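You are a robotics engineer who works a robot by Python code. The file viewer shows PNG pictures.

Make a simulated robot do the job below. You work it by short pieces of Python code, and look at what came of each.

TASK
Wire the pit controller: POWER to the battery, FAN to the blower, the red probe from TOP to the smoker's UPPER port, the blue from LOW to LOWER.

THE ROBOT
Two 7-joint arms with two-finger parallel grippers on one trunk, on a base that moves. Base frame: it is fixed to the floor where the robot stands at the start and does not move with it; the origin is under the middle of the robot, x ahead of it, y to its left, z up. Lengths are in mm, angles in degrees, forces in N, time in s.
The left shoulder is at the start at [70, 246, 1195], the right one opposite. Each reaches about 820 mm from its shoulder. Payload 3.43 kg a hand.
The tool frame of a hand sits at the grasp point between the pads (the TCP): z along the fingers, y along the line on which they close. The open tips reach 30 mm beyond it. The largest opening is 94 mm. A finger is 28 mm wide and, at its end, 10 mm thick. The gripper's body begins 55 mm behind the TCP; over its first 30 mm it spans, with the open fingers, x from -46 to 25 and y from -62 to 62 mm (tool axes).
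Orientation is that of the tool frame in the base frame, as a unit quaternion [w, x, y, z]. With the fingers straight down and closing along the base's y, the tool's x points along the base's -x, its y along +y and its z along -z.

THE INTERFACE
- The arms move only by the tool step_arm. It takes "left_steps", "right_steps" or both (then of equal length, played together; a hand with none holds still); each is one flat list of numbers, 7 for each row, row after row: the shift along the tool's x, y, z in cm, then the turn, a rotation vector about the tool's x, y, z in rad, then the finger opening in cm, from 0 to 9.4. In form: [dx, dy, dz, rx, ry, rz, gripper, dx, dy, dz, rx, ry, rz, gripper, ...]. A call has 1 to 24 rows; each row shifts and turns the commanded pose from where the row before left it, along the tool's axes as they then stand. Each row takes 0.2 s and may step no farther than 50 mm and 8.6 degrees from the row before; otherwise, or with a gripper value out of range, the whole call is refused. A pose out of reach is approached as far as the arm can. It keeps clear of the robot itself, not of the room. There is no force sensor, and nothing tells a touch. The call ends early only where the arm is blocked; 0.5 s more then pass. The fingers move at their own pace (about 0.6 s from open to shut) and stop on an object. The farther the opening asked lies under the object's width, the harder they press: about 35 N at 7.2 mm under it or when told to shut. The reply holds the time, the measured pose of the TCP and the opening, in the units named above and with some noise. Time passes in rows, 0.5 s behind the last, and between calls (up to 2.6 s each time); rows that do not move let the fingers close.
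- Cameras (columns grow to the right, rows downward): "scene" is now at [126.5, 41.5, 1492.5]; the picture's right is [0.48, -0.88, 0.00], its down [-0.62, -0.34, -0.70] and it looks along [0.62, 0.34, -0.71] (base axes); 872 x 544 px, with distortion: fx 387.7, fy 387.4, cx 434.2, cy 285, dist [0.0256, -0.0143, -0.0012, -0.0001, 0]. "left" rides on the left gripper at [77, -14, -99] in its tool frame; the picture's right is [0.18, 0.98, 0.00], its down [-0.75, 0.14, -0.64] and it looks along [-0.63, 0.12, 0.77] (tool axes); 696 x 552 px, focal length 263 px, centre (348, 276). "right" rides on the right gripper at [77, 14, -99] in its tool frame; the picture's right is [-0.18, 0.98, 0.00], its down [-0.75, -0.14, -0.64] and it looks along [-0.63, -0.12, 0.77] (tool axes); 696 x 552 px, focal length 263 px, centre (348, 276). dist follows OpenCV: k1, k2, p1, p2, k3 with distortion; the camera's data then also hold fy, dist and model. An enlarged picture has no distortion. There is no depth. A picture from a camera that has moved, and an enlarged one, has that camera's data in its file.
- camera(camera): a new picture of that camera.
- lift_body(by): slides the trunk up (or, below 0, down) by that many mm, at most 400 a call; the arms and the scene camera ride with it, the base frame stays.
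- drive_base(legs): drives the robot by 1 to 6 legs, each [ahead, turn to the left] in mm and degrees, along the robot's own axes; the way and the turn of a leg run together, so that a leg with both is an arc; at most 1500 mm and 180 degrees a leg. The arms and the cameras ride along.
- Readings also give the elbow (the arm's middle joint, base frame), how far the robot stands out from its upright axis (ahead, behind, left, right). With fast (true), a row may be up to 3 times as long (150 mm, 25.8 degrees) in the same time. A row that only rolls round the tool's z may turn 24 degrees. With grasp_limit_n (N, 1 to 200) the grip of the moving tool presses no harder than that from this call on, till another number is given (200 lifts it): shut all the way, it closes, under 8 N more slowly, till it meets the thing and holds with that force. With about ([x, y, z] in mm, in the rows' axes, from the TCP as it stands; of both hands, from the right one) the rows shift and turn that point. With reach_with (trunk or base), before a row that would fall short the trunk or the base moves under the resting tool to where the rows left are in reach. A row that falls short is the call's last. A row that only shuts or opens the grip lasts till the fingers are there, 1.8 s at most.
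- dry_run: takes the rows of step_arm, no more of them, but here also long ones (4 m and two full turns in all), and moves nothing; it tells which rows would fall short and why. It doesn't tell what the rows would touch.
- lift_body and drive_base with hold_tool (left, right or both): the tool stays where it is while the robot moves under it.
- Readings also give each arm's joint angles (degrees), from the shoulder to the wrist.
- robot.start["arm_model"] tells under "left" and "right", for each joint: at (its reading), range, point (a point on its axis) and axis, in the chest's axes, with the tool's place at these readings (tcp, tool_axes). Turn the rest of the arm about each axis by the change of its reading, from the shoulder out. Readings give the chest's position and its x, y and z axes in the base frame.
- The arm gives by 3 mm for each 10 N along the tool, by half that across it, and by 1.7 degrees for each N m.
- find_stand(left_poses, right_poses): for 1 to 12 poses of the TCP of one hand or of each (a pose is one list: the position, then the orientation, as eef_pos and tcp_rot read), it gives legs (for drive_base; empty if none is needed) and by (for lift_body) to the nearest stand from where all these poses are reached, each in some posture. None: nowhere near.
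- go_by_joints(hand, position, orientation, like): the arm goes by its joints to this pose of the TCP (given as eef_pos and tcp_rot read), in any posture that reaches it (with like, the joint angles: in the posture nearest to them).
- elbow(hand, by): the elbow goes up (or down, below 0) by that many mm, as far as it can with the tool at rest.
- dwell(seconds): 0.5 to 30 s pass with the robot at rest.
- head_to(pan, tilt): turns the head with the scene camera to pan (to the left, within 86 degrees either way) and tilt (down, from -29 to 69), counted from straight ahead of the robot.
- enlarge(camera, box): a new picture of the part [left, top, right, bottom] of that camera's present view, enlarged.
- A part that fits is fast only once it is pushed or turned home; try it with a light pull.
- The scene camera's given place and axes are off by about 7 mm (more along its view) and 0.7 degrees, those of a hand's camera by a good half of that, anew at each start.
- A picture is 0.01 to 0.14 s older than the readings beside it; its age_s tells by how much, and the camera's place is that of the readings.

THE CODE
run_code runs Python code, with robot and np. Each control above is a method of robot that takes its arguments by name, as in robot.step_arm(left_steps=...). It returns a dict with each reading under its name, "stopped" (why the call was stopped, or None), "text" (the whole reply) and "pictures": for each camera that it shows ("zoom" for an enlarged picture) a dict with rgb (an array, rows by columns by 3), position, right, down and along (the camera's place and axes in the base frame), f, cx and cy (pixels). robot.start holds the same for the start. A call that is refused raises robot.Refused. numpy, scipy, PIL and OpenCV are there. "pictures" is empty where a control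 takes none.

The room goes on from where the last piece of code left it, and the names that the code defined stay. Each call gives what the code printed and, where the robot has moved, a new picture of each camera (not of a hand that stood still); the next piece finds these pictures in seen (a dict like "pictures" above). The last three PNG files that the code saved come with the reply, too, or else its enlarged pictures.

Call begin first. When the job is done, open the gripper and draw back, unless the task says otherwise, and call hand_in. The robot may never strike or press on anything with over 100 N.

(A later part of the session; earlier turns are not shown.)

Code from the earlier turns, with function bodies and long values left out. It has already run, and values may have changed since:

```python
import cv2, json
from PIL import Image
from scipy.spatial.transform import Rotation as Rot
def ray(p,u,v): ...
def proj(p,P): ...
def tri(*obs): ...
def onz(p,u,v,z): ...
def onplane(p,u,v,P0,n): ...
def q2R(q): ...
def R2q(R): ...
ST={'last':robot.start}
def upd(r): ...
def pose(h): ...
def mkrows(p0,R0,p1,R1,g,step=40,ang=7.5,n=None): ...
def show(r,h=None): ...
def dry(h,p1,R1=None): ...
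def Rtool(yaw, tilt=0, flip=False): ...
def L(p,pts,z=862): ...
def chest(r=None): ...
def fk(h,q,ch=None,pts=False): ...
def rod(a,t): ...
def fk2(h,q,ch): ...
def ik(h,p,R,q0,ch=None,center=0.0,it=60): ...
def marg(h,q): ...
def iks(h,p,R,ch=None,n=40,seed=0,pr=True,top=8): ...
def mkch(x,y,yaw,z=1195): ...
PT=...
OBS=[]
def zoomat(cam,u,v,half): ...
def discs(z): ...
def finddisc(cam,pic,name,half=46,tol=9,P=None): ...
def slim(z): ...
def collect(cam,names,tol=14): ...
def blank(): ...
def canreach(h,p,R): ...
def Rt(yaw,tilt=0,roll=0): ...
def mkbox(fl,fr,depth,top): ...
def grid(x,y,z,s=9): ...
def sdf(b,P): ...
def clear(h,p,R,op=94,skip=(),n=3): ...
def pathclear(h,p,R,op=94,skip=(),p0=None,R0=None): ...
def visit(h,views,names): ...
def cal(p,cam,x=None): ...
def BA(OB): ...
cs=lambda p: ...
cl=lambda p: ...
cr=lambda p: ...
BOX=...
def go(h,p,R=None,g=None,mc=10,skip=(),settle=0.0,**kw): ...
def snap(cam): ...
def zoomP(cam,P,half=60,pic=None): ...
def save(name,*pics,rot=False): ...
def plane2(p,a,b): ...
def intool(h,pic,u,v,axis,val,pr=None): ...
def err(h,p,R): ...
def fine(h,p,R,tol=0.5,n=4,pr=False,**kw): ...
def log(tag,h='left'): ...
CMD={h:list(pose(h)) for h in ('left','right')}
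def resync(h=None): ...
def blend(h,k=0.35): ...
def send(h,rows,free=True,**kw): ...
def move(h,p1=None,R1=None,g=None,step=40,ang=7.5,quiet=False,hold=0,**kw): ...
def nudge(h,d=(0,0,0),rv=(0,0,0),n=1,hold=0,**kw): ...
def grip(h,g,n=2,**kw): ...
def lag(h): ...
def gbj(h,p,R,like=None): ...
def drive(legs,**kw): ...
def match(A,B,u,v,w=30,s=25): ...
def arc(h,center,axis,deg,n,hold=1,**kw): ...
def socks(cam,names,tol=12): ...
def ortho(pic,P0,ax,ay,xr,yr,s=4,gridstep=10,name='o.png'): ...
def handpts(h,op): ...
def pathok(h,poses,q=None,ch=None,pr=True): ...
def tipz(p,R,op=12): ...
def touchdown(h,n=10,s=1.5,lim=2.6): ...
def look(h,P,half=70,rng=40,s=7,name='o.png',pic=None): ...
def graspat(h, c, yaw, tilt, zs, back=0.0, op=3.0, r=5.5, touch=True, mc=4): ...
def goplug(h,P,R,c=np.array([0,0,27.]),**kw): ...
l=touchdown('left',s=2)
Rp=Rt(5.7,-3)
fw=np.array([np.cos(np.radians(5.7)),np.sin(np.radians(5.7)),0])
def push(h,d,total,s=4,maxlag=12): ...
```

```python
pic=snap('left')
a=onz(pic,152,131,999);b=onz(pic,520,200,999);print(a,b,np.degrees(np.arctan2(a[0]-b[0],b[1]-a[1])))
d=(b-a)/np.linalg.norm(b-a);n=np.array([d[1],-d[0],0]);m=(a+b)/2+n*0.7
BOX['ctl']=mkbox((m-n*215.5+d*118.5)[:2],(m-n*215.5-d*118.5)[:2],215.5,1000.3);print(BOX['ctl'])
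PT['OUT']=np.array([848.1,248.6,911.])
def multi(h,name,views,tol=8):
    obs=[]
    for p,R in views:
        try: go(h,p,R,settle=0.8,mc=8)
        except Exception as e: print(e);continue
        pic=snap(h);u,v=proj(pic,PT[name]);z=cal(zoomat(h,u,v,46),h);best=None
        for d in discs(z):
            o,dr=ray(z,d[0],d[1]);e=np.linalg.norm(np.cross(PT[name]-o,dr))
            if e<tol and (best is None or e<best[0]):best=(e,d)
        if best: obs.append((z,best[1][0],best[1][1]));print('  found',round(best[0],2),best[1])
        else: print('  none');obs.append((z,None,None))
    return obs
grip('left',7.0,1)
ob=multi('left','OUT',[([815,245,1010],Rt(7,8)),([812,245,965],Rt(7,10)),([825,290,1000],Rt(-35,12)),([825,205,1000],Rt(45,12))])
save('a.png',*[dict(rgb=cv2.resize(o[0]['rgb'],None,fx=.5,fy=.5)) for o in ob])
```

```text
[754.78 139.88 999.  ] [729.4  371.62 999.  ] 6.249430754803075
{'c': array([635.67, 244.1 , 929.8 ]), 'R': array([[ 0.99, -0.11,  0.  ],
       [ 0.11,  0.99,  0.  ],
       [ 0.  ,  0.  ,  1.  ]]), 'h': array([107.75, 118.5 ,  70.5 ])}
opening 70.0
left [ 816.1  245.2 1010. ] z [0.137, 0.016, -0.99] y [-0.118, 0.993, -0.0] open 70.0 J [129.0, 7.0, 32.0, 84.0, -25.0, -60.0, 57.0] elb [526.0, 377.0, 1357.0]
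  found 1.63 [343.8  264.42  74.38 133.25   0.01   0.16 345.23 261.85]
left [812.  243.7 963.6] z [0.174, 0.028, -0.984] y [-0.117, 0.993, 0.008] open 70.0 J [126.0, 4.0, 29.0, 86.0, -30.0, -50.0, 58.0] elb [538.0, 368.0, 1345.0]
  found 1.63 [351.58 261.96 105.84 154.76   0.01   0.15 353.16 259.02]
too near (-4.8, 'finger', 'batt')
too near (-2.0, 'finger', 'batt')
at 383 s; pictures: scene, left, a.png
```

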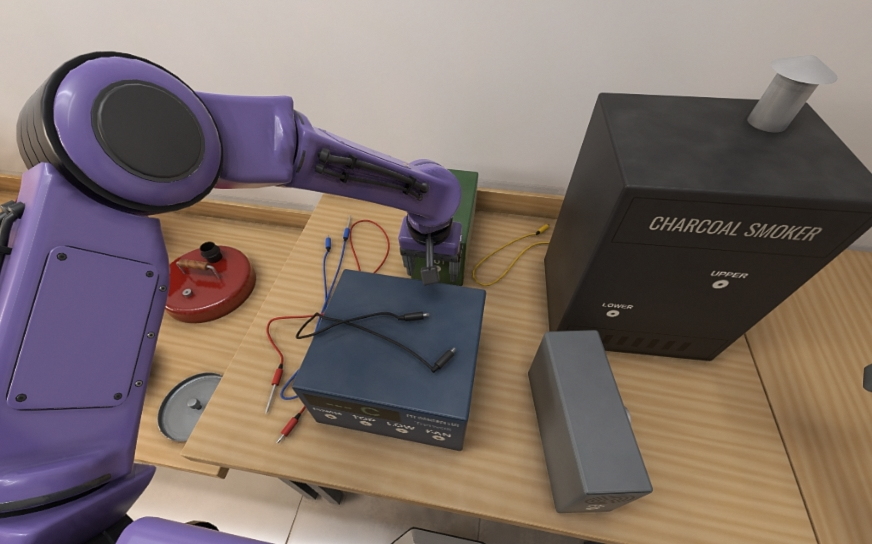

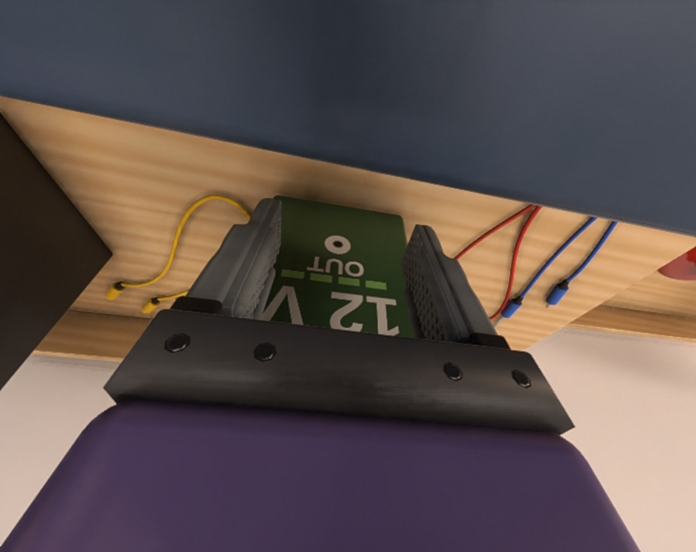

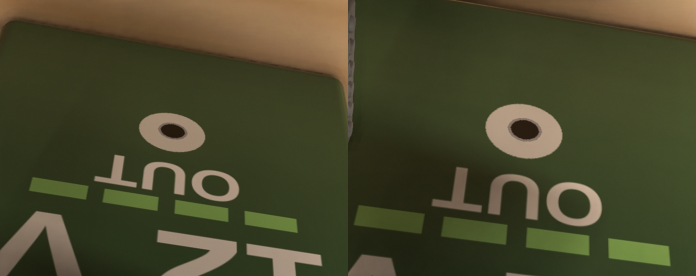

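```python
def multi(h,name,views,tol=8):
    obs=[]
    for p,R in views:
        try: go(h,p,R,settle=0.8,mc=8)
        except Exception as e: print(e);continue
        if name is None: continue
        pic=snap(h);u,v=proj(pic,PT[name]);z=cal(zoomat(h,u,v,46),h);best=None
        for d in discs(z):
            o,dr=ray(z,d[0],d[1]);e=np.linalg.norm(np.cross(PT[name]-o,dr))
            if e<tol and (best is None or e<best[0]):best=(e,d)
        if best: obs.append((z,best[1][6],best[1][7],best[1]));print('  found',round(best[0],2),best[1])
        else: print('  none')
    return obs
ob=[(ob[0][0],345.23,261.85),(ob[1][0],353.16,259.02)]
go('left',[810,245,1040],Rt(7,10),mc=5)
ob+=multi('left','OUT',[([830,300,1040],Rt(-30,10)),([800,345,1040],Rt(-50,10)),([800,345,975],Rt(-50,15))])
go('left',[800,330,1050],Rt(-30,10),mc=5)
ob+=multi('left','OUT',[([815,200,1040],Rt(40,10)),([805,175,1035],Rt(55,10))])
X,e=tri(*[o[:3] for o in ob]);print(X,e);blank()
```

```text
left [ 813.6  244.7 1040.6] z [0.169, 0.02, -0.985] y [-0.122, 0.993, -0.0] open 70.0 J [134.0, 8.0, 33.0, 86.0, -24.0, -61.0, 58.0] elb [510.0, 382.0, 1376.0]
left [ 831.8  302.1 1039.8] z [0.148, -0.078, -0.986] y [0.495, 0.869, 0.005] open 70.0 J [126.0, 23.0, 41.0, 81.0, -31.0, -68.0, 18.0] elb [517.0, 452.0, 1338.0]
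  found 0.61 [350.9  274.55  46.96 121.6    0.01   0.16 349.8  272.06]
left [ 799.7  346.2 1041.1] z [0.111, -0.135, -0.985] y [0.766, 0.643, -0.002] open 70.0 J [126.0, 35.0, 44.0, 88.0, -34.0, -72.0, -3.0] elb [486.0, 508.0, 1324.0]
  found 1.3 [348.18 283.94  34.32 100.5    0.01   0.14 346.31 283.21]
left [799.9 347.3 974.7] z [0.162, -0.196, -0.967] y [0.766, 0.643, -0.002] open 70.0 J [120.0, 37.0, 42.0, 90.0, -42.0, -58.0, -8.0] elb [490.0, 516.0, 1299.0]
  found 1.76 [342.01 263.33  47.08 117.1    0.01   0.17 339.87 262.09]
left [ 798.3  328.5 1051. ] z [0.157, -0.085, -0.984] y [0.497, 0.868, 0.004] open 70.0 J [132.0, 30.0, 38.0, 91.0, -34.0, -66.0, 18.0] elb [483.0, 482.0, 1350.0]
left [ 815.2  201.4 1039.6] z [0.131, 0.112, -0.985] y [-0.645, 0.764, 0.001] open 70.0 J [134.0, -6.0, 28.0, 78.0, -12.0, -65.0, 92.0] elb [517.0, 313.0, 1375.0]
  found 0.41 [351.04 279.12  47.98 115.39   0.01   0.15 353.76 278.23]
left [ 803.8  176.2 1035.7] z [0.099, 0.142, -0.985] y [-0.821, 0.572, -0.0] open 70.0 J [135.0, -12.0, 27.0, 76.0, -6.0, -68.0, 107.0] elb [515.0, 285.0, 1373.0]
  found 1.13 [345.75 271.44  40.39 107.4    0.01   0.16 348.31 271.17]
[847.24 248.34 910.24] [0.79 0.84 0.53 2.   0.94 0.99 0.38]
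at 397 s; pictures: scene, left, blank.png
```

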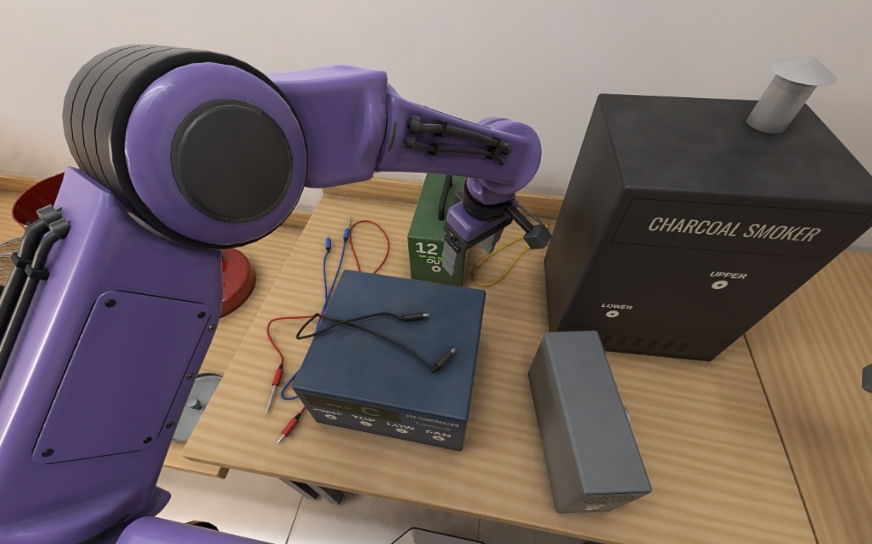

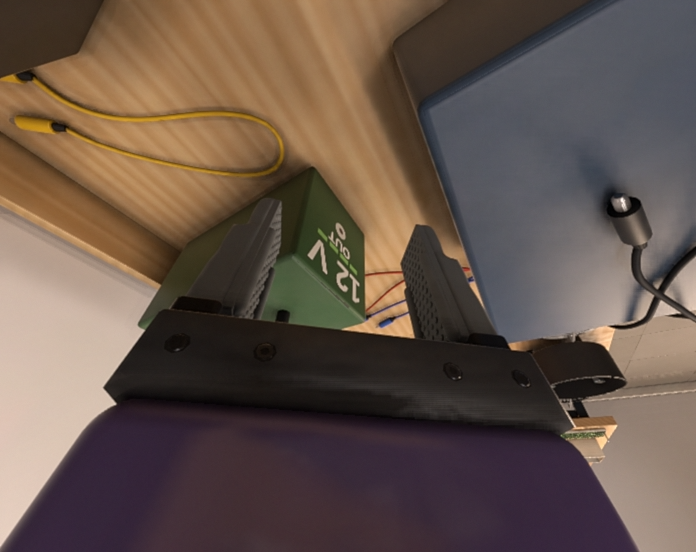

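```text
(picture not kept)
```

```python
PT['OUT']=X.copy()
for o in ob: OBS.append(('left','OUT',None,o[1],o[2],slim(o[0])))
sc=snap('scene');print(onz(sc,413,316,1006),onz(sc,427,316,1006),onz(sc,398,317,1006))
go('left',[760,240,1090],Rt(0,9),g=3.0)
go('left',[668,245,1090],Rt(-81,9))
go('left',[668,236,1075],Rt(-81,0),settle=0.8)
a=look('left',[668,228,1005.8]);b=look('scene',[668,228,1005.8],half=46)
Image.fromarray(np.hstack([a,b])).save('o.png')
```

```text
[ 670.85  231.36 1006.  ] [ 676.93  211.28 1006.  ] [ 662.64  252.25 1006.  ]
left [ 762.4  239.1 1088.3] z [0.161, -0.0, -0.987] y [0.004, 1.0, 0.0] open 30.0 J [143.0, 15.0, 37.0, 98.0, -25.0, -65.0, 58.0] elb [475.0, 409.0, 1406.0]
left [ 667.9  242.6 1090.4] z [0.025, -0.155, -0.988] y [0.988, 0.157, 0.0] open 30.0 J [136.0, 40.0, 54.0, 115.0, -33.0, -79.0, -7.0] elb [450.0, 518.0, 1351.0]
left [ 668.2  236.4 1073.2] z [0.004, -0.001, -1.0] y [0.988, 0.155, 0.004] open 30.0 J [136.0, 31.0, 52.0, 113.0, -33.0, -81.0, -3.0] elb [467.0, 485.0, 1369.0]
at 404 s; pictures: scene, left, o.png
```

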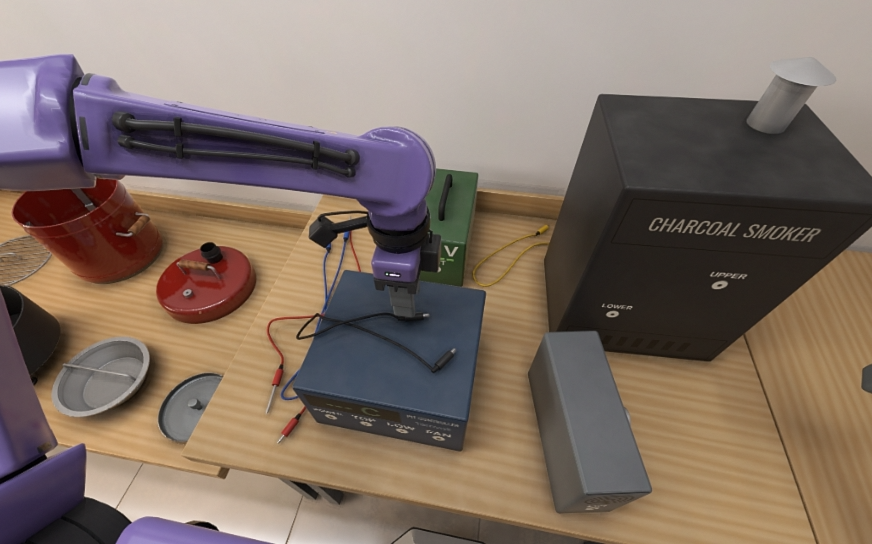

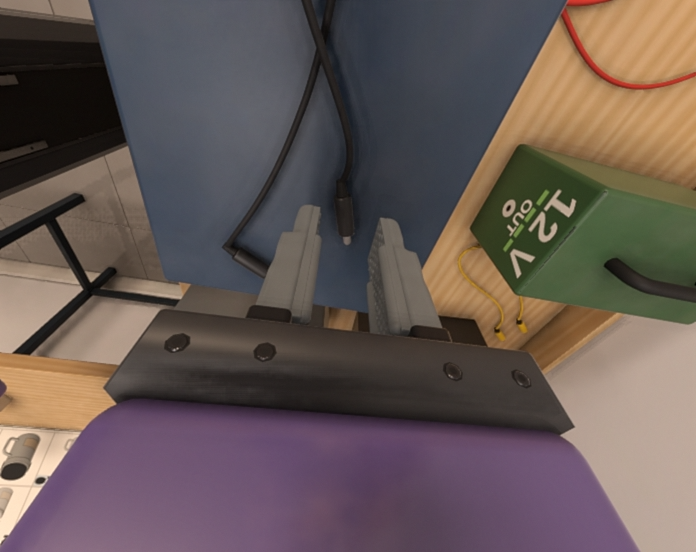

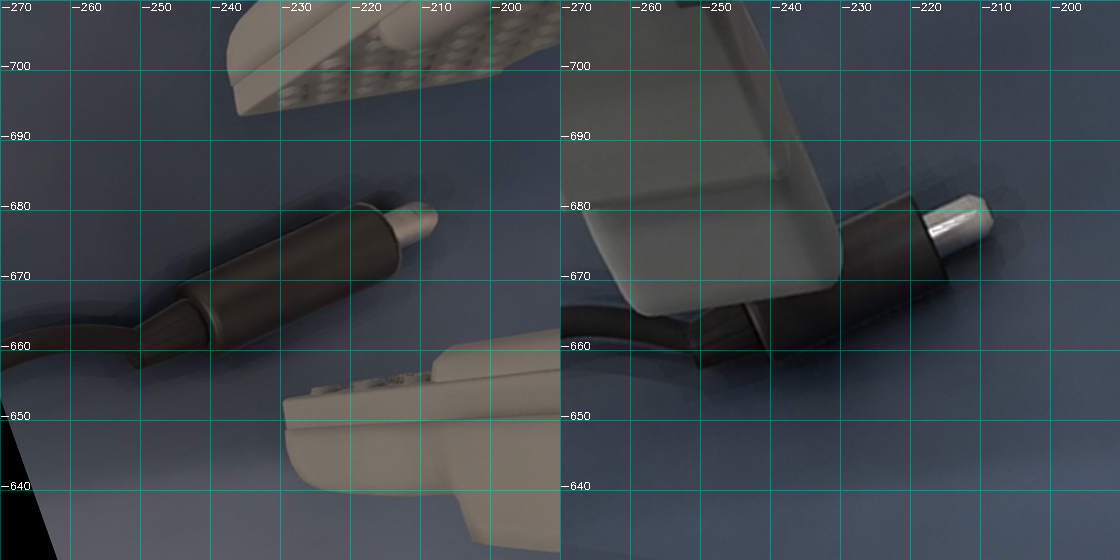

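```python
c_,a_=graspat('left',(669.9,229.5),-65.2,9,1000.3,back=3.5);print(c_,a_)
nudge('left',(0,0,50),n=5)
def sideview(h,pic=None,cam='scene',half=46,name='o.png',xr=(-70,40),yr=(-10,50)):
    p,R=pose(h);z=zoomP(cam,p+R@[-10,0,22],half,pic)
    v=(p+R@[0,0,25]-z['position']);v/=np.linalg.norm(v);print('view dir in tool',R.T@v)
    return ortho(z,p,R[:,0],R[:,2],xr,yr,s=8,gridstep=10,name=name),z
cam=snap('scene')['position']
def facing(P,cam,zz,s=1):
    v=np.array(P,float)-cam;v/=np.linalg.norm(v);z=np.array(zz,float);z=z-(z@v)*v;z/=np.linalg.norm(z)
    return np.column_stack([np.cross(s*v,z),s*v,z])
P=np.array([690,240,1170.]);R=facing(P,cam,[0.3,-1,-0.7])
goplug('left',P,R,settle=1,step=20)
im,z=sideview('left')
```

```text
clear [(82.4, 'body', 'ctl'), (108.3, 'cam', 'ctl'), (142.6, 'finger', 'table')]
left [ 667.1  236.6 1062. ] z [0.062, -0.141, -0.988] y [0.907, 0.422, -0.004] open 30.0 J [137.0, 36.0, 49.0, 118.0, -38.0, -70.0, 8.0] elb [455.0, 506.0, 1362.0]
touch [ 666.5  236.9 1032.4] tipz 1000.62 lag [ 0.   -0.22 -3.14]
opening 10.6
pos [ 665.5  236.3 1032.3] lag [ 1.    0.38 -0.2 ] [ 0.2   0.19 -0.12] open 10.6
[-3.71  1.14 27.44] [-0.99 -0.    0.16]
left [ 689.2  266.  1180.8] z [0.029, -0.933, -0.359] y [0.671, 0.284, -0.685] open 10.5 J [124.0, 66.0, 60.0, 109.0, 8.0, -67.0, -14.0] elb [385.0, 599.0, 1259.0]
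view dir in tool [ 0.    1.   -0.01]
at 416 s; pictures: scene, left, o.png
```

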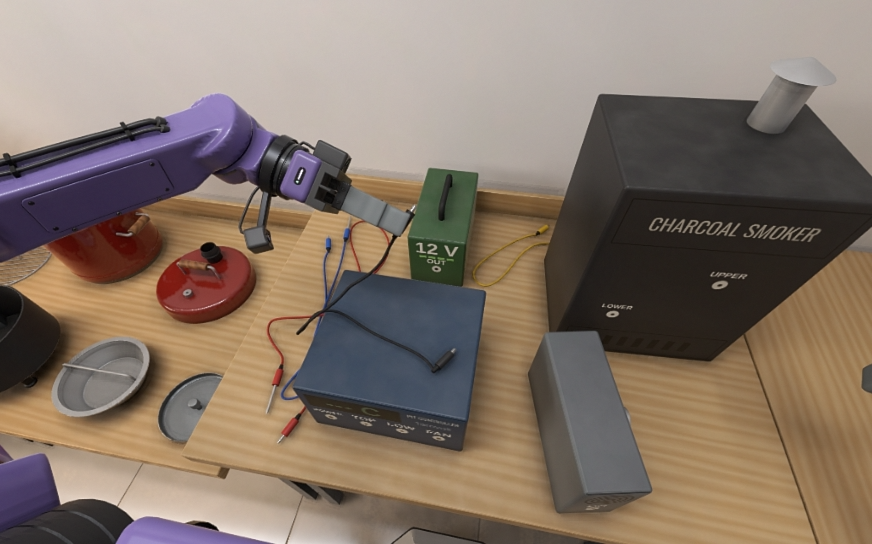

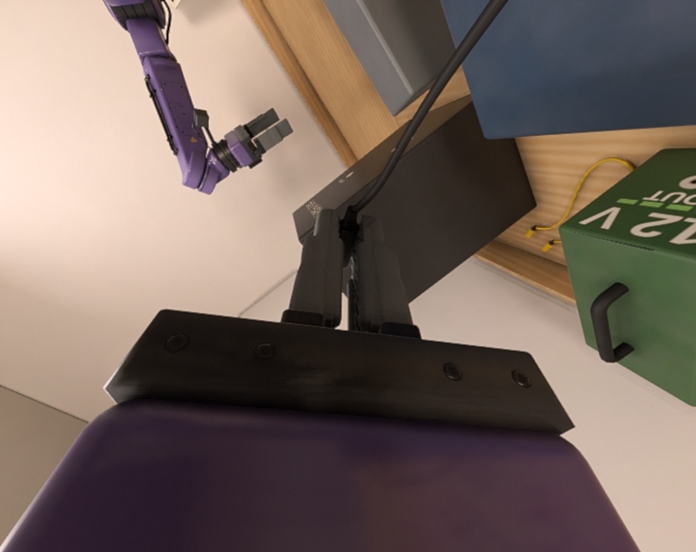

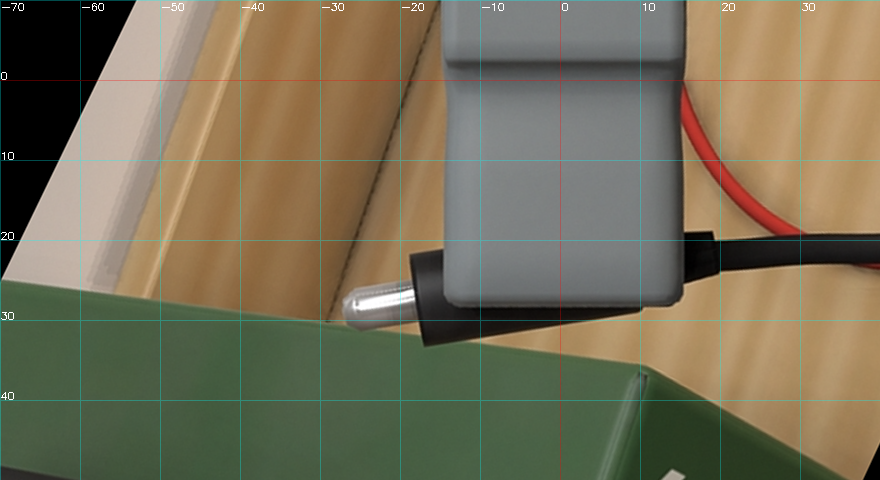

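```python
HOLD={'left':dict(tip=np.array([-27.4,0,30.75]),ax=np.array([-np.cos(np.radians(9)),0,np.sin(np.radians(9))]),pin=9.4,pr=2.7)}
def circle(c,ax,r,n=40):
    a=np.cross(ax,[0.3,0.5,0.81]);a/=np.linalg.norm(a);b=np.cross(ax,a);t=np.linspace(0,2*np.pi,n)
    return c+r*(np.cos(t)[:,None]*a+np.sin(t)[:,None]*b)
def overlay(z,h,extra=(),name='o.png'):
    p,R=pose(h);H=HOLD[h];tip=p+R@H['tip'];ax=R@H['ax'];im=np.ascontiguousarray(z['rgb']).copy()
    if im.mean()<70: im=np.clip(255*(im/255.)**0.7,0,255).astype(np.uint8)
    def dr(P,col): cv2.polylines(im,[np.int32(np.round(np.array([proj(z,x) for x in P])*16))],False,col,1,cv2.LINE_AA,4)
    for s,r in [(0,H['pr']*0.6),(H['pin'],5.7),(H['pin']+27.5,5.7),(H['pin']+37.3,2.6)]: dr(circle(tip-ax*s,ax,r),(0,255,255))
    for c,n,r in extra: dr(circle(c,n,r),(255,255,0))
    if name: Image.fromarray(im).save(name)
    return im
def hdg(y): return np.array([np.cos(np.radians(y)),np.sin(np.radians(y)),0])
goplug('left',[760,260,1100],Rt(-20,9),step=20)
goplug('left',[800,245,1040],Rt(7.3,9),step=15,settle=0.8)
p,R=pose('left');z=zoomP('left',p+R@[0,0,27],46)
overlay(z,'left');
```

```text
left [ 755.4  262.3 1127.6] z [0.15, -0.055, -0.987] y [0.338, 0.941, -0.0] open 10.6 J [144.0, 24.0, 41.0, 98.0, -24.0, -74.0, 39.0] elb [458.0, 451.0, 1400.0]
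left [ 797.2  245.5 1064.6] z [0.155, 0.021, -0.988] y [-0.122, 0.992, 0.002] open 10.6 J [138.0, 9.0, 34.0, 88.0, -22.0, -64.0, 60.0] elb [497.0, 383.0, 1390.0]
at 421 s; pictures: scene, left, o.png
```

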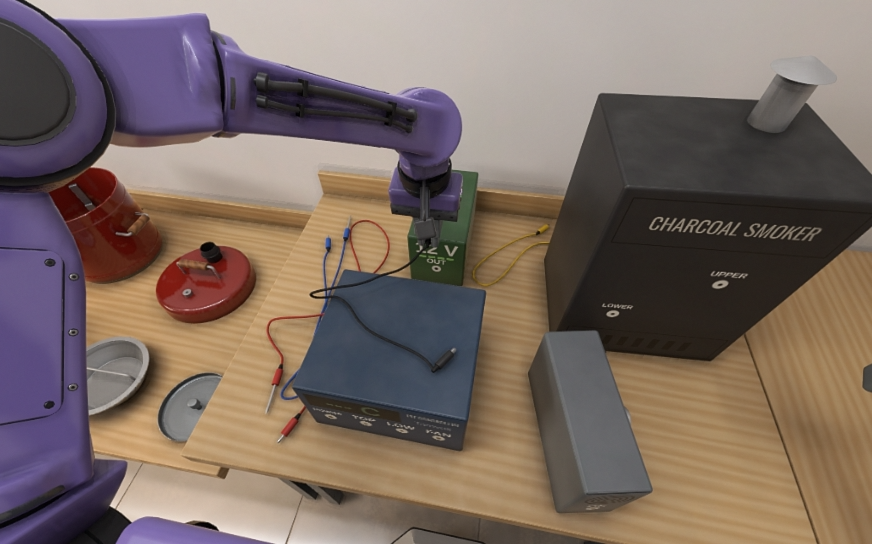

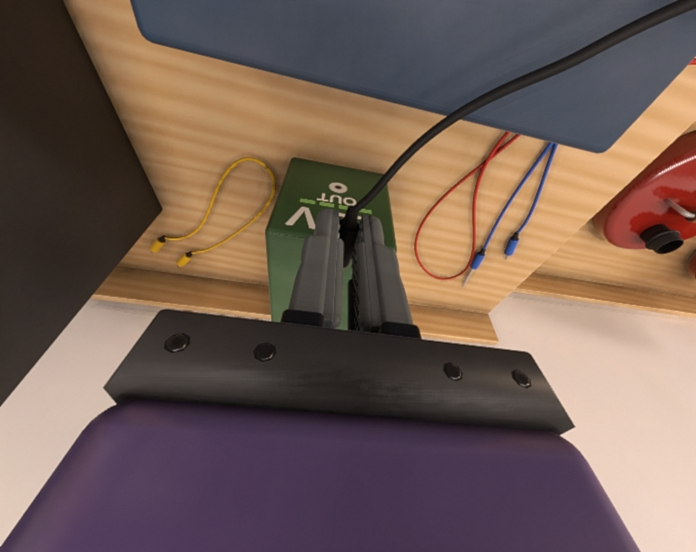

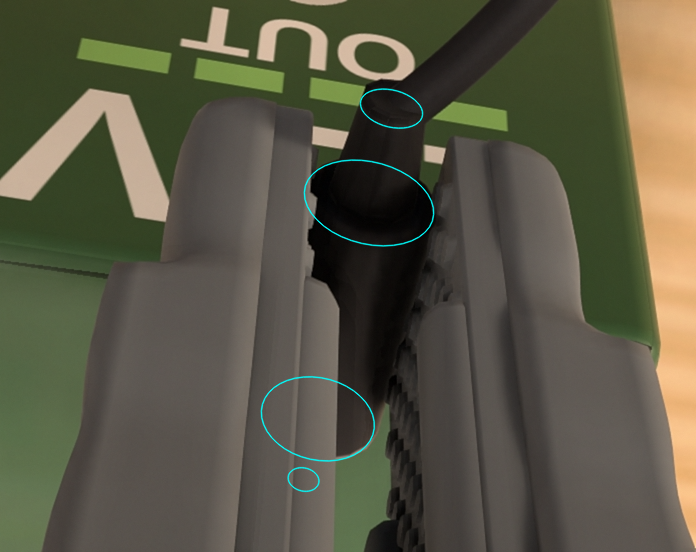

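```python
BOX['batt']=mkbox((840.5,303),(854.7,193.5),211,992)
YAW=dict(OUT=7.35)
def tipnow(h): p,R=pose(h);return p+R@HOLD[h]['tip']
def alignR(h,yaw,roll=0):
    a=HOLD[h]['ax'];th=np.degrees(np.arctan2(a[2],-a[0]));return Rt(yaw,th,roll)
def tcpfor(h,tip,R): return np.array(tip,float)-R@HOLD[h]['tip']
def rel(h,name):
    n=hdg(YAW[name]);l=np.array([-n[1],n[0],0]);d=tipnow(h)-PT[name];return np.array([d@n,d@l,d[2]])
R=alignR('left',YAW['OUT']);n=hdg(YAW['OUT'])
for d in (-12,0,9.4): print(d,clear('left',tcpfor('left',PT['OUT']+n*d,R),R,11,n=4))
go('left',tcpfor('left',PT['OUT']-n*12+[0,0,50],R),R,mc=3,step=15)
go('left',tcpfor('left',PT['OUT']-n*12,R),R,mc=3,step=8,settle=0.8)
print(rel('left','OUT'))
z=zoomP('left',tipnow('left'),46)
overlay(z,'left',[(PT['OUT'],n,9),(PT['OUT'],n,3)]);
```

```text
-12 [(12.2, 'cam', 'ctl'), (12.6, 'body', 'batt'), (21.3, 'body', 'ctl'), (25.8, 'finger', 'batt')]
0 [(9.1, 'body', 'batt'), (12.2, 'cam', 'ctl'), (13.8, 'finger', 'batt'), (33.1, 'body', 'ctl')]
9.4 [(4.4, 'finger', 'batt'), (6.3, 'body', 'batt'), (12.2, 'cam', 'ctl'), (41.1, 'body', 'handle')]
left [805.3 243.1 986.1] z [0.153, 0.018, -0.988] y [-0.13, 0.992, -0.002] open 10.5 J [129.0, 6.0, 31.0, 87.0, -28.0, -54.0, 59.0] elb [529.0, 377.0, 1358.0]
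left [804.  241.7 936.9] z [0.155, 0.016, -0.988] y [-0.13, 0.992, -0.004] open 10.5 J [123.0, 4.0, 29.0, 86.0, -32.0, -48.0, 60.0] elb [543.0, 368.0, 1330.0]
[-11.88  -1.1    0.55]
at 426 s; pictures: scene, left, o.png
```

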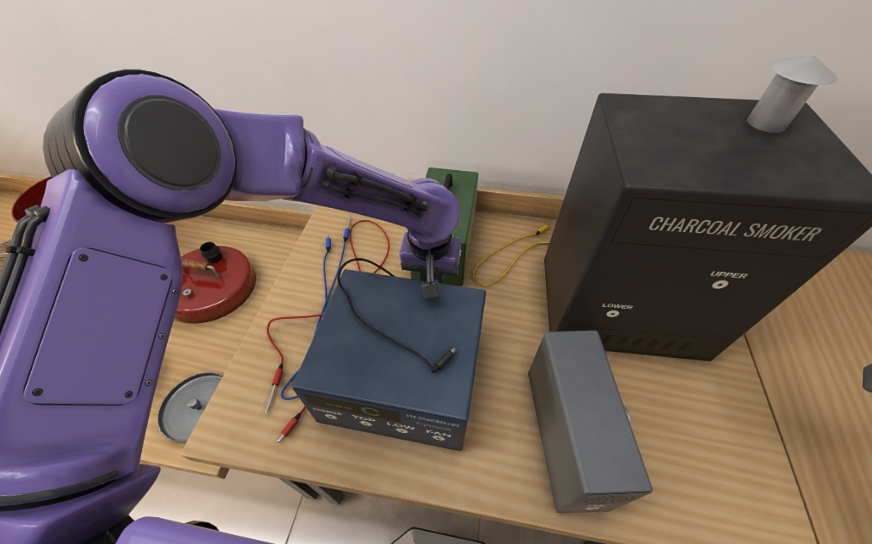

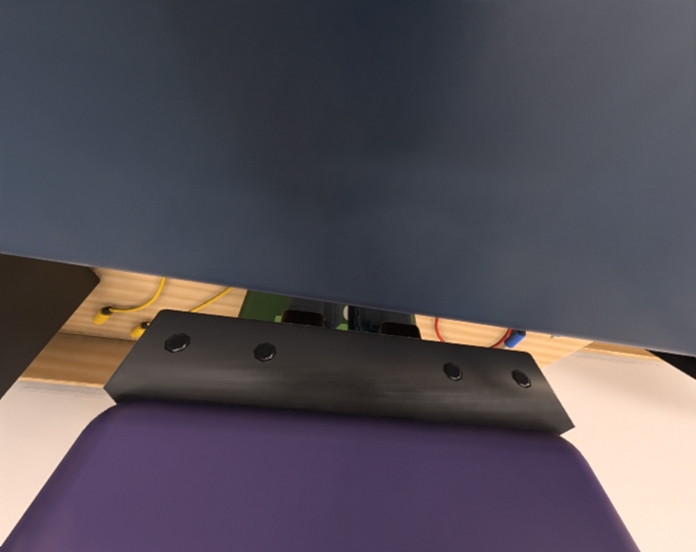

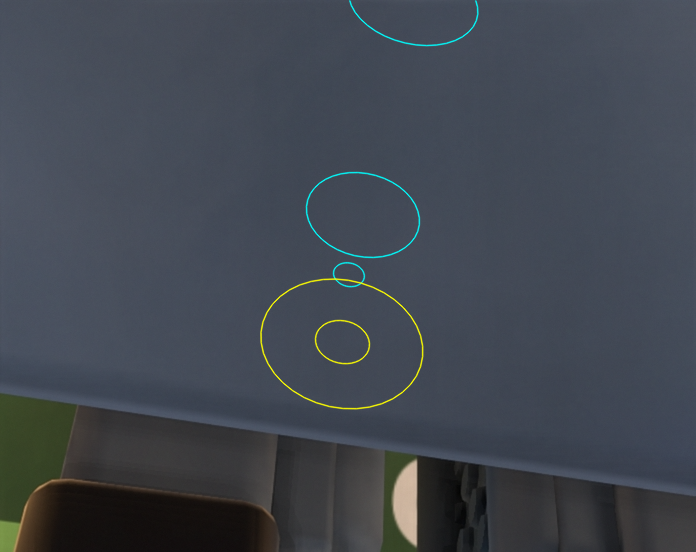

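```python
for o in ob[:2]: print(onplane(o[0],o[1],o[2],PT['OUT'],n)-PT['OUT'])
def settle_on(h,name,depth,tol=0.6,n=8,off=(0,0)):
    nn=hdg(YAW[name]);l=np.array([-nn[1],nn[0],0]);R=alignR(h,YAW[name])
    tgt=PT[name]+nn*depth+l*off[0]+[0,0,off[1]]
    for i in range(n):
        move(h,tcpfor(h,tgt,R)+(nn*0.7*(-1)**i if i else 0),R,step=4,hold=2,quiet=True)
        e=rel(h,name)-[0,off[0],off[1]]
        if np.hypot(e[1],e[2])<tol:break
    print('ready',i,rel(h,name))
def advance(h,name,s=2.0,n=8,lim=3.0):
    nn=hdg(YAW[name])
    for i in range(n):
        nudge(h,nn*s,n=1,hold=2,free=False);p,R=pose(h);l=CMD[h][0]-p
        print('rel',rel(h,name),'lag',l@nn,l,'rot',np.degrees(Rot.from_matrix(CMD[h][1]@R.T).as_rotvec()),ST['last'][h+'_opening'])
        if l@nn>lim:break
settle_on('left','OUT',-4,off=(-0.4,0.3))
advance('left','OUT',n=9,lim=3)
z=zoomP('left',tipnow('left'),46)
overlay(z,'left',[(PT['OUT'],n,9),(PT['OUT'],n,3)]);
```

```text
[ 0.01 -0.09 -1.41]
[-0.03  0.22 -1.2 ]
ready 0 [-5.18 -0.76  0.45]
rel [-2.38 -0.05 -0.25] lag -0.05163877581474931 [ 0.01 -0.45  0.59] rot [ 0.17 -0.01 -0.18] 10.5
rel [-0.97  0.62 -0.35] lag 0.5439059538452418 [ 0.69 -1.09  0.69] rot [ 0.16 -0.01 -0.07] 10.5
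rel [ 0.33  0.14 -0.71] lag 1.1937885470543406 [ 1.27 -0.54  0.99] rot [-0.08 -0.14  0.14] 10.5
rel [ 1.75 -0.08 -0.26] lag 1.7316998071202918 [ 1.76 -0.08  0.49] rot [-0.41 -0.28  0.11] 10.5
rel [ 4.02 -1.35 -0.97] lag 1.4537642958506352 [1.34 0.97 1.19] rot [-0.2  -0.26  0.24] 10.5
rel [ 4.63 -0.58 -1.47] lag 2.842735569614356 [2.82 0.33 1.69] rot [-0.2  -0.26  0.36] 10.5
rel [3.73 0.41 0.32] lag 5.645789325819794 [ 5.71 -0.11 -0.21] rot [-0.41 -0.51  0.23] 10.5
at 432 s; pictures: scene, left, o.png
```

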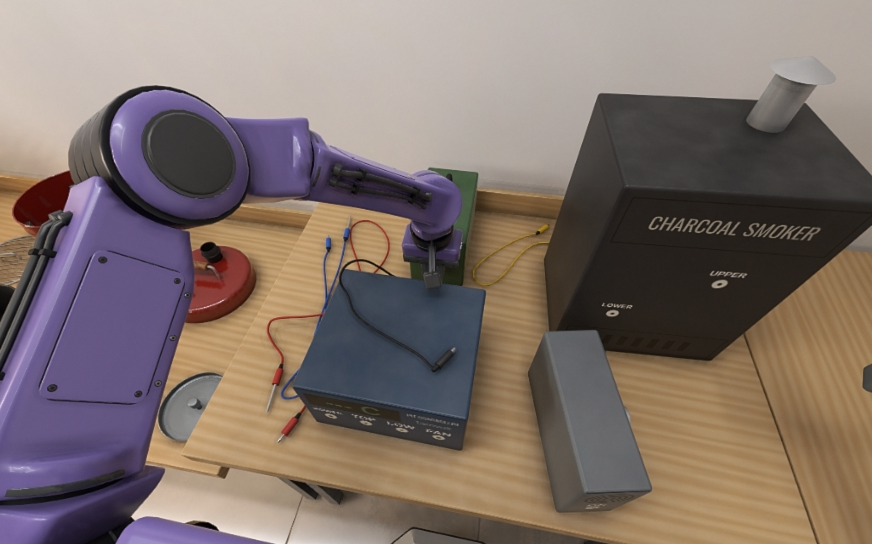

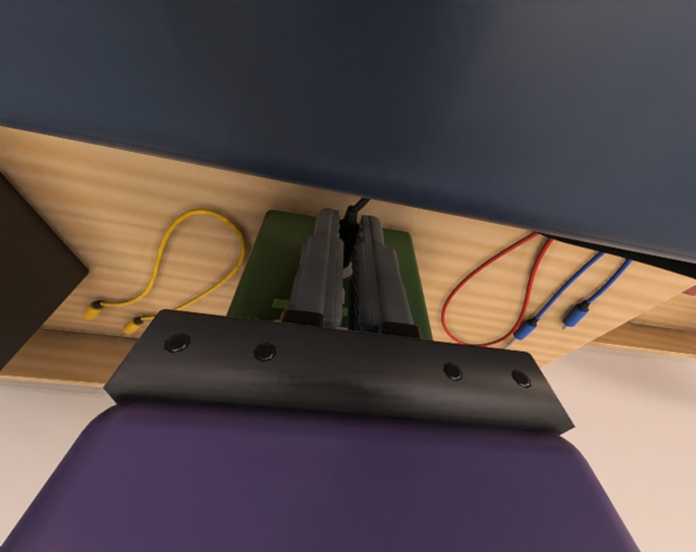

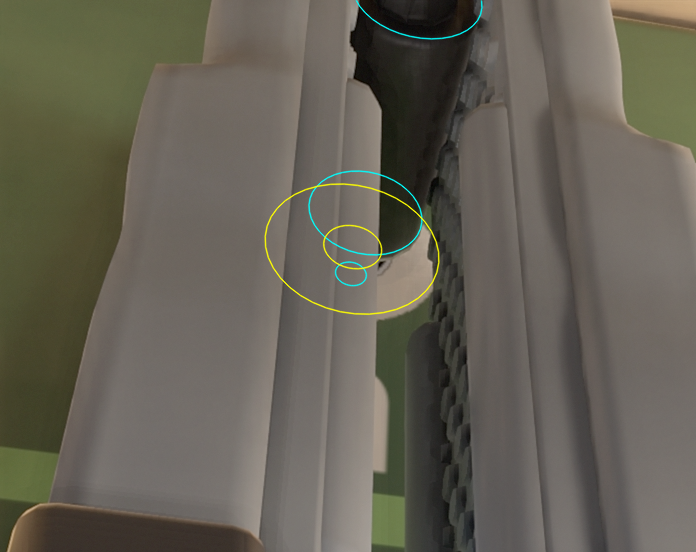

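```python
nudge('left',-n*4.5,n=2,hold=2,free=False);print(rel('left','OUT'));lag('left')
from scipy.spatial import cKDTree
def armpts(h,q=None,ch=None):
    q=np.array(ST['last'][h+'_joint angles'] if q is None else q);p,R,P,A=fk2(h,q,ch or chest())
    return np.vstack([np.linspace(P[1],P[3],10),np.linspace(P[3],P[5],14)])
def worldhand(h,p=None,R=None,op=None):
    if p is None:p,R=pose(h)
    return np.vstack([p+G@R.T for G in handpts(h,ST['last'][h+'_opening'] if op is None else op).values()])
def viewpose(h,camP,target,xdir,lead=18):
    # tool pose that puts the camera at camP with the target 'lead' deg inward of the finger axis
    v=np.array(target,float)-camP;v/=np.linalg.norm(v);x=np.array(xdir,float);x=x-(x@v)*v;x/=np.linalg.norm(x)
    a=np.radians(lead);z=v*np.cos(a)+x*np.sin(a);x=x*np.cos(a)-v*np.sin(a);R=np.column_stack([x,np.cross(z,x),z])
    return np.array(camP,float)-R@[77,14 if h=='right' else -14,-99],R
def evalpose(h,p,R,op=94):
    o='left' if h=='right' else 'right'
    q,e=ik(h,p,R,ST['last'][h+'_joint angles'])
    W=worldhand(h,p,R,op);A=armpts(h,q)
    d1=cKDTree(worldhand(o)).query(W)[0].min();d2=cKDTree(armpts(o)).query(W)[0].min()-50
    d3=min(sdf(b,A).min() for b in BOX.values())-50
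    return dict(p=p.round(),ik=round(e,1),q=np.round(q).tolist(),clr=clear(h,p,R,op)[0],hands=round(d1),arm=round(d2),link=round(d3),reach=canreach(h,p,R))
T=PT['OUT']-n*5
for camP in ([780,70,1080],[790,80,1040],[760,50,1110]):
    for xd in ([1,0,0.0],[0.5,-0.5,-1],[1,0,1],[0,-1,-1],[0,0,1.]):
        p,R=viewpose('right',np.array(camP,float),T,xd,12);print(camP,xd,evalpose('right',p,R))
```

```text
[3.83 0.31 0.37]
pos [819.4 245.  936.7] lag [ 1.34 -0.59 -0.01] [-0.32 -0.04  0.12] open 10.5
[780, 70, 1080] [1, 0, 0.0] {'p': array([ 755.,  168., 1005.]), 'ik': np.float64(473.9), 'q': [-17.0, -22.0, 146.0, 123.0, -140.0, -112.0, 171.0], 'clr': (-8.3, 'finger', 'ctl'), 'hands': 2, 'arm': 27, 'link': 12, 'reach': False}
[780, 70, 1080] [0.5, -0.5, -1] {'p': array([ 802.,  189., 1044.]), 'ik': np.float64(0.0), 'q': [88.0, 27.0, 92.0, 96.0, -86.0, -64.0, -5.0], 'clr': (7.7, 'finger', 'ctl'), 'hands': 2, 'arm': -9, 'link': 5, 'reach': True}
[780, 70, 1080] [1, 0, 1] {'p': array([756., 147., 983.]), 'ik': np.float64(305.1), 'q': [-10.0, -22.0, 146.0, 123.0, -131.0, -102.0, 171.0], 'clr': (-16.3, 'finger', 'ctl'), 'hands': 11, 'arm': 74, 'link': 26, 'reach': False}
[780, 70, 1080] [0, -1, -1] {'p': array([ 821.,  185., 1046.]), 'ik': np.float64(0.0), 'q': [86.0, 25.0, 96.0, 89.0, -78.0, -68.0, 6.0], 'clr': (-0.5, 'body', 'smoker'), 'hands': 3, 'arm': -4, 'link': -21, 'reach': True}
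[780, 70, 1080] [0, 0, 1.0] {'p': array([782., 119., 964.]), 'ik': np.float64(28.1), 'q': [70.0, 48.0, 91.0, 107.0, -92.0, -25.0, 171.0], 'clr': (-19.1, 'finger', 'ctl'), 'hands': 53, 'arm': 107, 'link': -1, 'reach': False}
[790, 80, 1040] [1, 0, 0.0] {'p': array([764., 186., 976.]), 'ik': np.float64(0.0), 'q': [96.0, 31.0, 65.0, 110.0, -144.0, -30.0, -30.0], 'clr': (-17.1, 'body', 'ctl'), 'hands': 1, 'arm': 41, 'link': 35, 'reach': False}
[790, 80, 1040] [0.5, -0.5, -1] {'p': array([ 810.,  202., 1016.]), 'ik': np.float64(0.0), 'q': [86.0, 26.0, 88.0, 93.0, -90.0, -51.0, -9.0], 'clr': (-2.3, 'finger', 'ctl'), 'hands': 1, 'arm': -3, 'link': -2, 'reach': True}
[790, 80, 1040] [1, 0, 1] {'p': array([766., 164., 949.]), 'ik': np.float64(291.3), 'q': [-9.0, -22.0, 146.0, 118.0, -125.0, -90.0, 171.0], 'clr': (-27.7, 'finger', 'ctl'), 'hands': 18, 'arm': 91, 'link': 11, 'reach': True}
[790, 80, 1040] [0, -1, -1] {'p': array([ 829.,  198., 1018.]), 'ik': np.float64(0.0), 'q': [84.0, 25.0, 92.0, 86.0, -80.0, -56.0, -1.0], 'clr': (-4.9, 'body', 'smoker'), 'hands': 1, 'arm': 3, 'link': -27, 'reach': True}
[790, 80, 1040] [0, 0, 1.0] {'p': array([794., 140., 929.]), 'ik': np.float64(0.0), 'q': [68.0, 42.0, 87.0, 98.0, -71.0, -13.0, 146.0], 'clr': (-24.7, 'body', 'blower'), 'hands': 61, 'arm': 111, 'link': -33, 'reach': True}
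[760, 50, 1110] [1, 0, 0.0] {'p': array([ 739.,  147., 1032.]), 'ik': np.float64(493.4), 'q': [-19.0, -22.0, 146.0, 129.0, -142.0, -122.0, 171.0], 'clr': (0.2, 'finger', 'ctl'), 'hands': 1, 'arm': 27, 'link': 29, 'reach': False}
[760, 50, 1110] [0.5, -0.5, -1] {'p': array([ 787.,  167., 1072.]), 'ik': np.float64(0.0), 'q': [91.0, 31.0, 94.0, 102.0, -85.0, -70.0, 1.0], 'clr': (9.4, 'cam', 'smoker'), 'hands': 6, 'arm': 18, 'link': 16, 'reach': True}
[760, 50, 1110] [1, 0, 1] {'p': array([ 740.,  125., 1011.]), 'ik': np.float64(310.0), 'q': [-14.0, -22.0, 146.0, 130.0, -133.0, -109.0, 171.0], 'clr': (8.3, 'finger', 'ctl'), 'hands': 14, 'arm': 70, 'link': 28, 'reach': False}
[760, 50, 1110] [0, -1, -1] {'p': array([ 805.,  162., 1074.]), 'ik': np.float64(0.0), 'q': [89.0, 30.0, 96.0, 96.0, -77.0, -72.0, 13.0], 'clr': (5.8, 'body', 'smoker'), 'hands': 3, 'arm': 20, 'link': -11, 'reach': True}
[760, 50, 1110] [0, 0, 1.0] {'p': array([764.,  97., 993.]), 'ik': np.float64(55.0), 'q': [24.0, 33.0, 146.0, 116.0, -101.0, -67.0, 171.0], 'clr': (-15.1, 'body', 'smoker'), 'hands': 58, 'arm': 124, 'link': 21, 'reach': False}
at 433 s; pictures: scene
```

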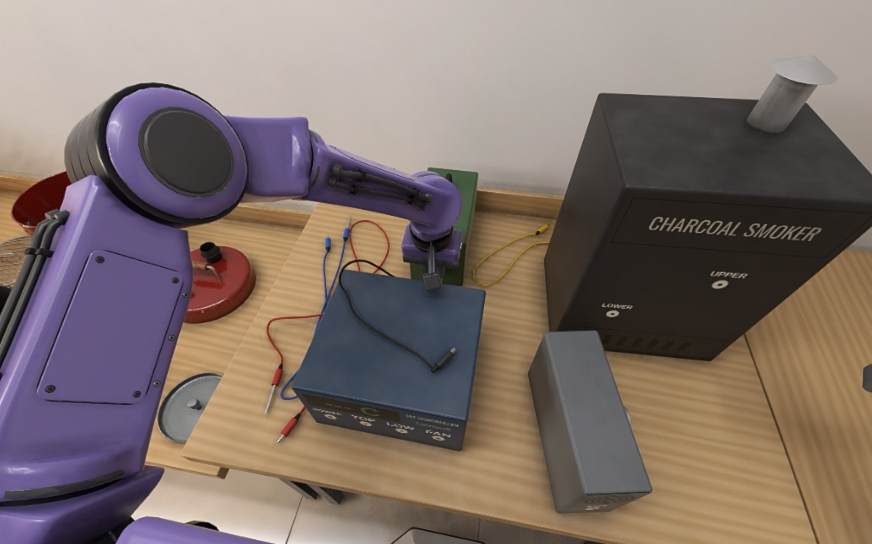

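```python
def campic(h,p,R):
    s=1 if h=='right' else -1
    return dict(position=p+R@[77,14*s,-99],right=R@np.array([-0.1845*s,0.9829,0]),down=R@np.array([-0.7534,-0.141*s,-0.642]),along=R@np.array([-0.631,-0.119*s,0.7665]),f=263.4,cx=348,cy=276)
def findview(h,T,camlo,camhi,yaws,tilts,rolls,N=4000,seed=0,top=6,minclr=20,score=None,op=0):
    o='left' if h=='right' else 'right';rng=np.random.default_rng(seed);out=[]
    oh=worldhand(o);tr=cKDTree(oh);ta=cKDTree(armpts(o));HP=np.vstack(list(handpts(h,op).values()))[::3];q0=np.array(ST['last'][h+'_joint angles'])
    for i in range(N):
        c=rng.uniform(camlo,camhi);a=(rng.uniform(*yaws),rng.uniform(*tilts),rng.uniform(*rolls));R=Rt(*a)
        p=c-R@[77,14 if h=='right' else -14,-99];pic=campic(h,p,R)
        if (T-c)@pic['along']<30:continue
        u,v=proj(pic,T)
        if not(50<u<646 and 45<v<285) or (260<u<440 and v>170):continue
        Ls=np.linspace(T+(c-T)*0.06,c,40)
        if min(sdf(b,Ls).min() for b in BOX.values())<0.5 or tr.query(Ls[1:])[0].min()<6:continue
        W=p+HP@R.T
        cl_=min(min(sdf(b,W).min() for b in BOX.values()),tr.query(W)[0].min()-10,ta.query(W)[0].min()-60)
        if cl_<minclr:continue
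        out.append((np.linalg.norm(T-c) if score is None else score(c),p,a,round(cl_),(round(u),round(v)),c))
    out.sort(key=lambda x:x[0]);res=[]
    for x in out[:60]:
        R=Rt(*x[2]);q=q0.copy();p0,R0=pose(h);a0=np.degrees(np.arctan2(-R0[0,1],R0[1,1]))
        for s in np.linspace(0.1,1,10): q,e=ik(h,p0+s*(x[1]-p0),Rt(a0+s*(x[2][0]-a0),x[2][1]*s,x[2][2]*s),q)
        if e>1:continue
        A=armpts(h,q);lk=min(min(sdf(b,A).min() for b in BOX.values())-50,ta.query(A)[0].min()-100)
        if lk<15:continue
        res.append((x[1],x[2],q));print(round(x[0]),x[1].round(),np.round(x[2]),'clr',x[3],'link',round(lk),x[4],'cam',x[5].round(),np.round(q).tolist())
        if len(res)>=top:break
    return res
V=findview('right',T,[780,40,1000],[850,130,1200],(60,230),(-20,50),(-30,30),N=8000)
```

```text
at 433 s; pictures: none, as the robot has not moved
```

```python
T=PT['OUT']-n*2
V=findview('right',T,[835,50,1000],[875,140,1160],(60,240),(-20,60),(-40,40),N=12000,minclr=12)
```

```text
at 433 s; pictures: none, as the robot has not moved
```

```python
l_=np.array([-n[1],n[0],0])
def st(h,name):
    p,R=pose(h);l=CMD[h][0]-p;nn=hdg(YAW[name]);ll=np.array([-nn[1],nn[0],0])
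    print('rel',rel(h,name),'lag',np.array([l@nn,l@ll,l[2]]),'rot',np.degrees(Rot.from_matrix(CMD[h][1]@R.T).as_rotvec()),ST['last'][h+'_opening'])
nudge('left',-n*1.0,hold=2,free=False);st('left','OUT')
for d in (2,1.5,-3.5,-2,-1.5,3.5):
    nudge('left',l_*d,hold=2,free=False);st('left','OUT')
z=zoomP('left',tipnow('left'),46)
overlay(z,'left',[(PT['OUT'],n,9),(PT['OUT'],n,3)]);
```

```text
rel [3.82 0.33 0.4 ] lag [ 0.37 -0.67  0.09] rot [-0.44  0.18  0.  ] 10.5
rel [3.78 0.32 0.46] lag [0.46 1.22 0.09] rot [-0.34  0.3   0.12] 10.5
rel [3.76 0.39 0.38] lag [0.42 2.42 0.09] rot [0.   0.21 0.26] 10.5
rel [3.74 0.37 0.39] lag [ 0.44 -0.88  0.09] rot [-0.22  0.19  0.13] 10.5
rel [3.65 0.32 0.34] lag [ 0.49 -2.48  0.09] rot [-0.52  0.06 -0.24] 10.5
rel [3.69 0.34 0.31] lag [ 0.51 -3.89  0.19] rot [-0.64  0.16 -0.36] 10.5
rel [3.62 0.29 0.27] lag [ 0.47 -0.68  0.09] rot [-0.43 -0.05  0.11] 10.5
at 438 s; pictures: scene, o.png
```

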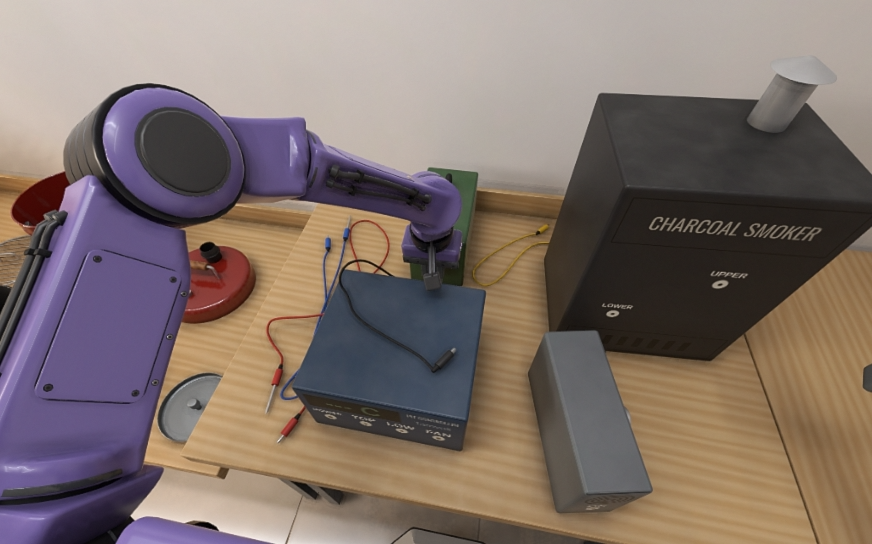

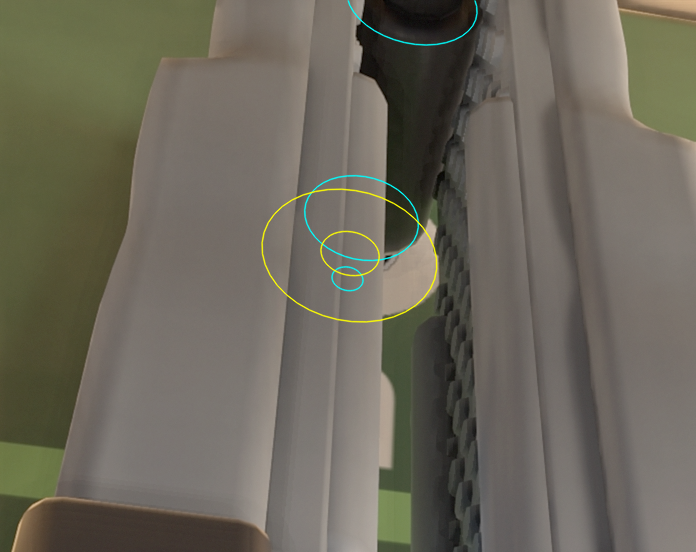

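```python
nudge('left',l_*0.7+n*4,n=2,hold=1,free=False);st('left','OUT')
for i in range(5):
    nudge('left',n*1.5,hold=2,free=False);st('left','OUT')
    if rel('left','OUT')[0]>8.5: break
z=zoomP('left',tipnow('left')+[0,0,0]-n*15,46)
overlay(z,'left',[(PT['OUT'],n,9),(PT['OUT'],n,3)]);
```

```text
rel [3.63 0.36 0.31] lag [ 4.24 -0.16 -0.21] rot [-0.3  -0.5   0.24] 10.5
rel [4.03 0.31 0.31] lag [ 5.35 -0.1  -0.21] rot [-0.3  -0.5   0.24] 10.5
rel [ 6.15  0.8  -0.65] lag [ 4.68 -0.53  0.69] rot [-0.28 -0.61  0.12] 10.5
rel [ 8.5  -0.97 -0.29] lag [3.88 1.18 0.39] rot [-0.17 -0.49  0.13] 10.5
rel [10.43 -0.45  0.48] lag [ 3.5   0.71 -0.31] rot [-0.29 -0.39  0.12] 10.5
at 442 s; pictures: scene, left, o.png
```

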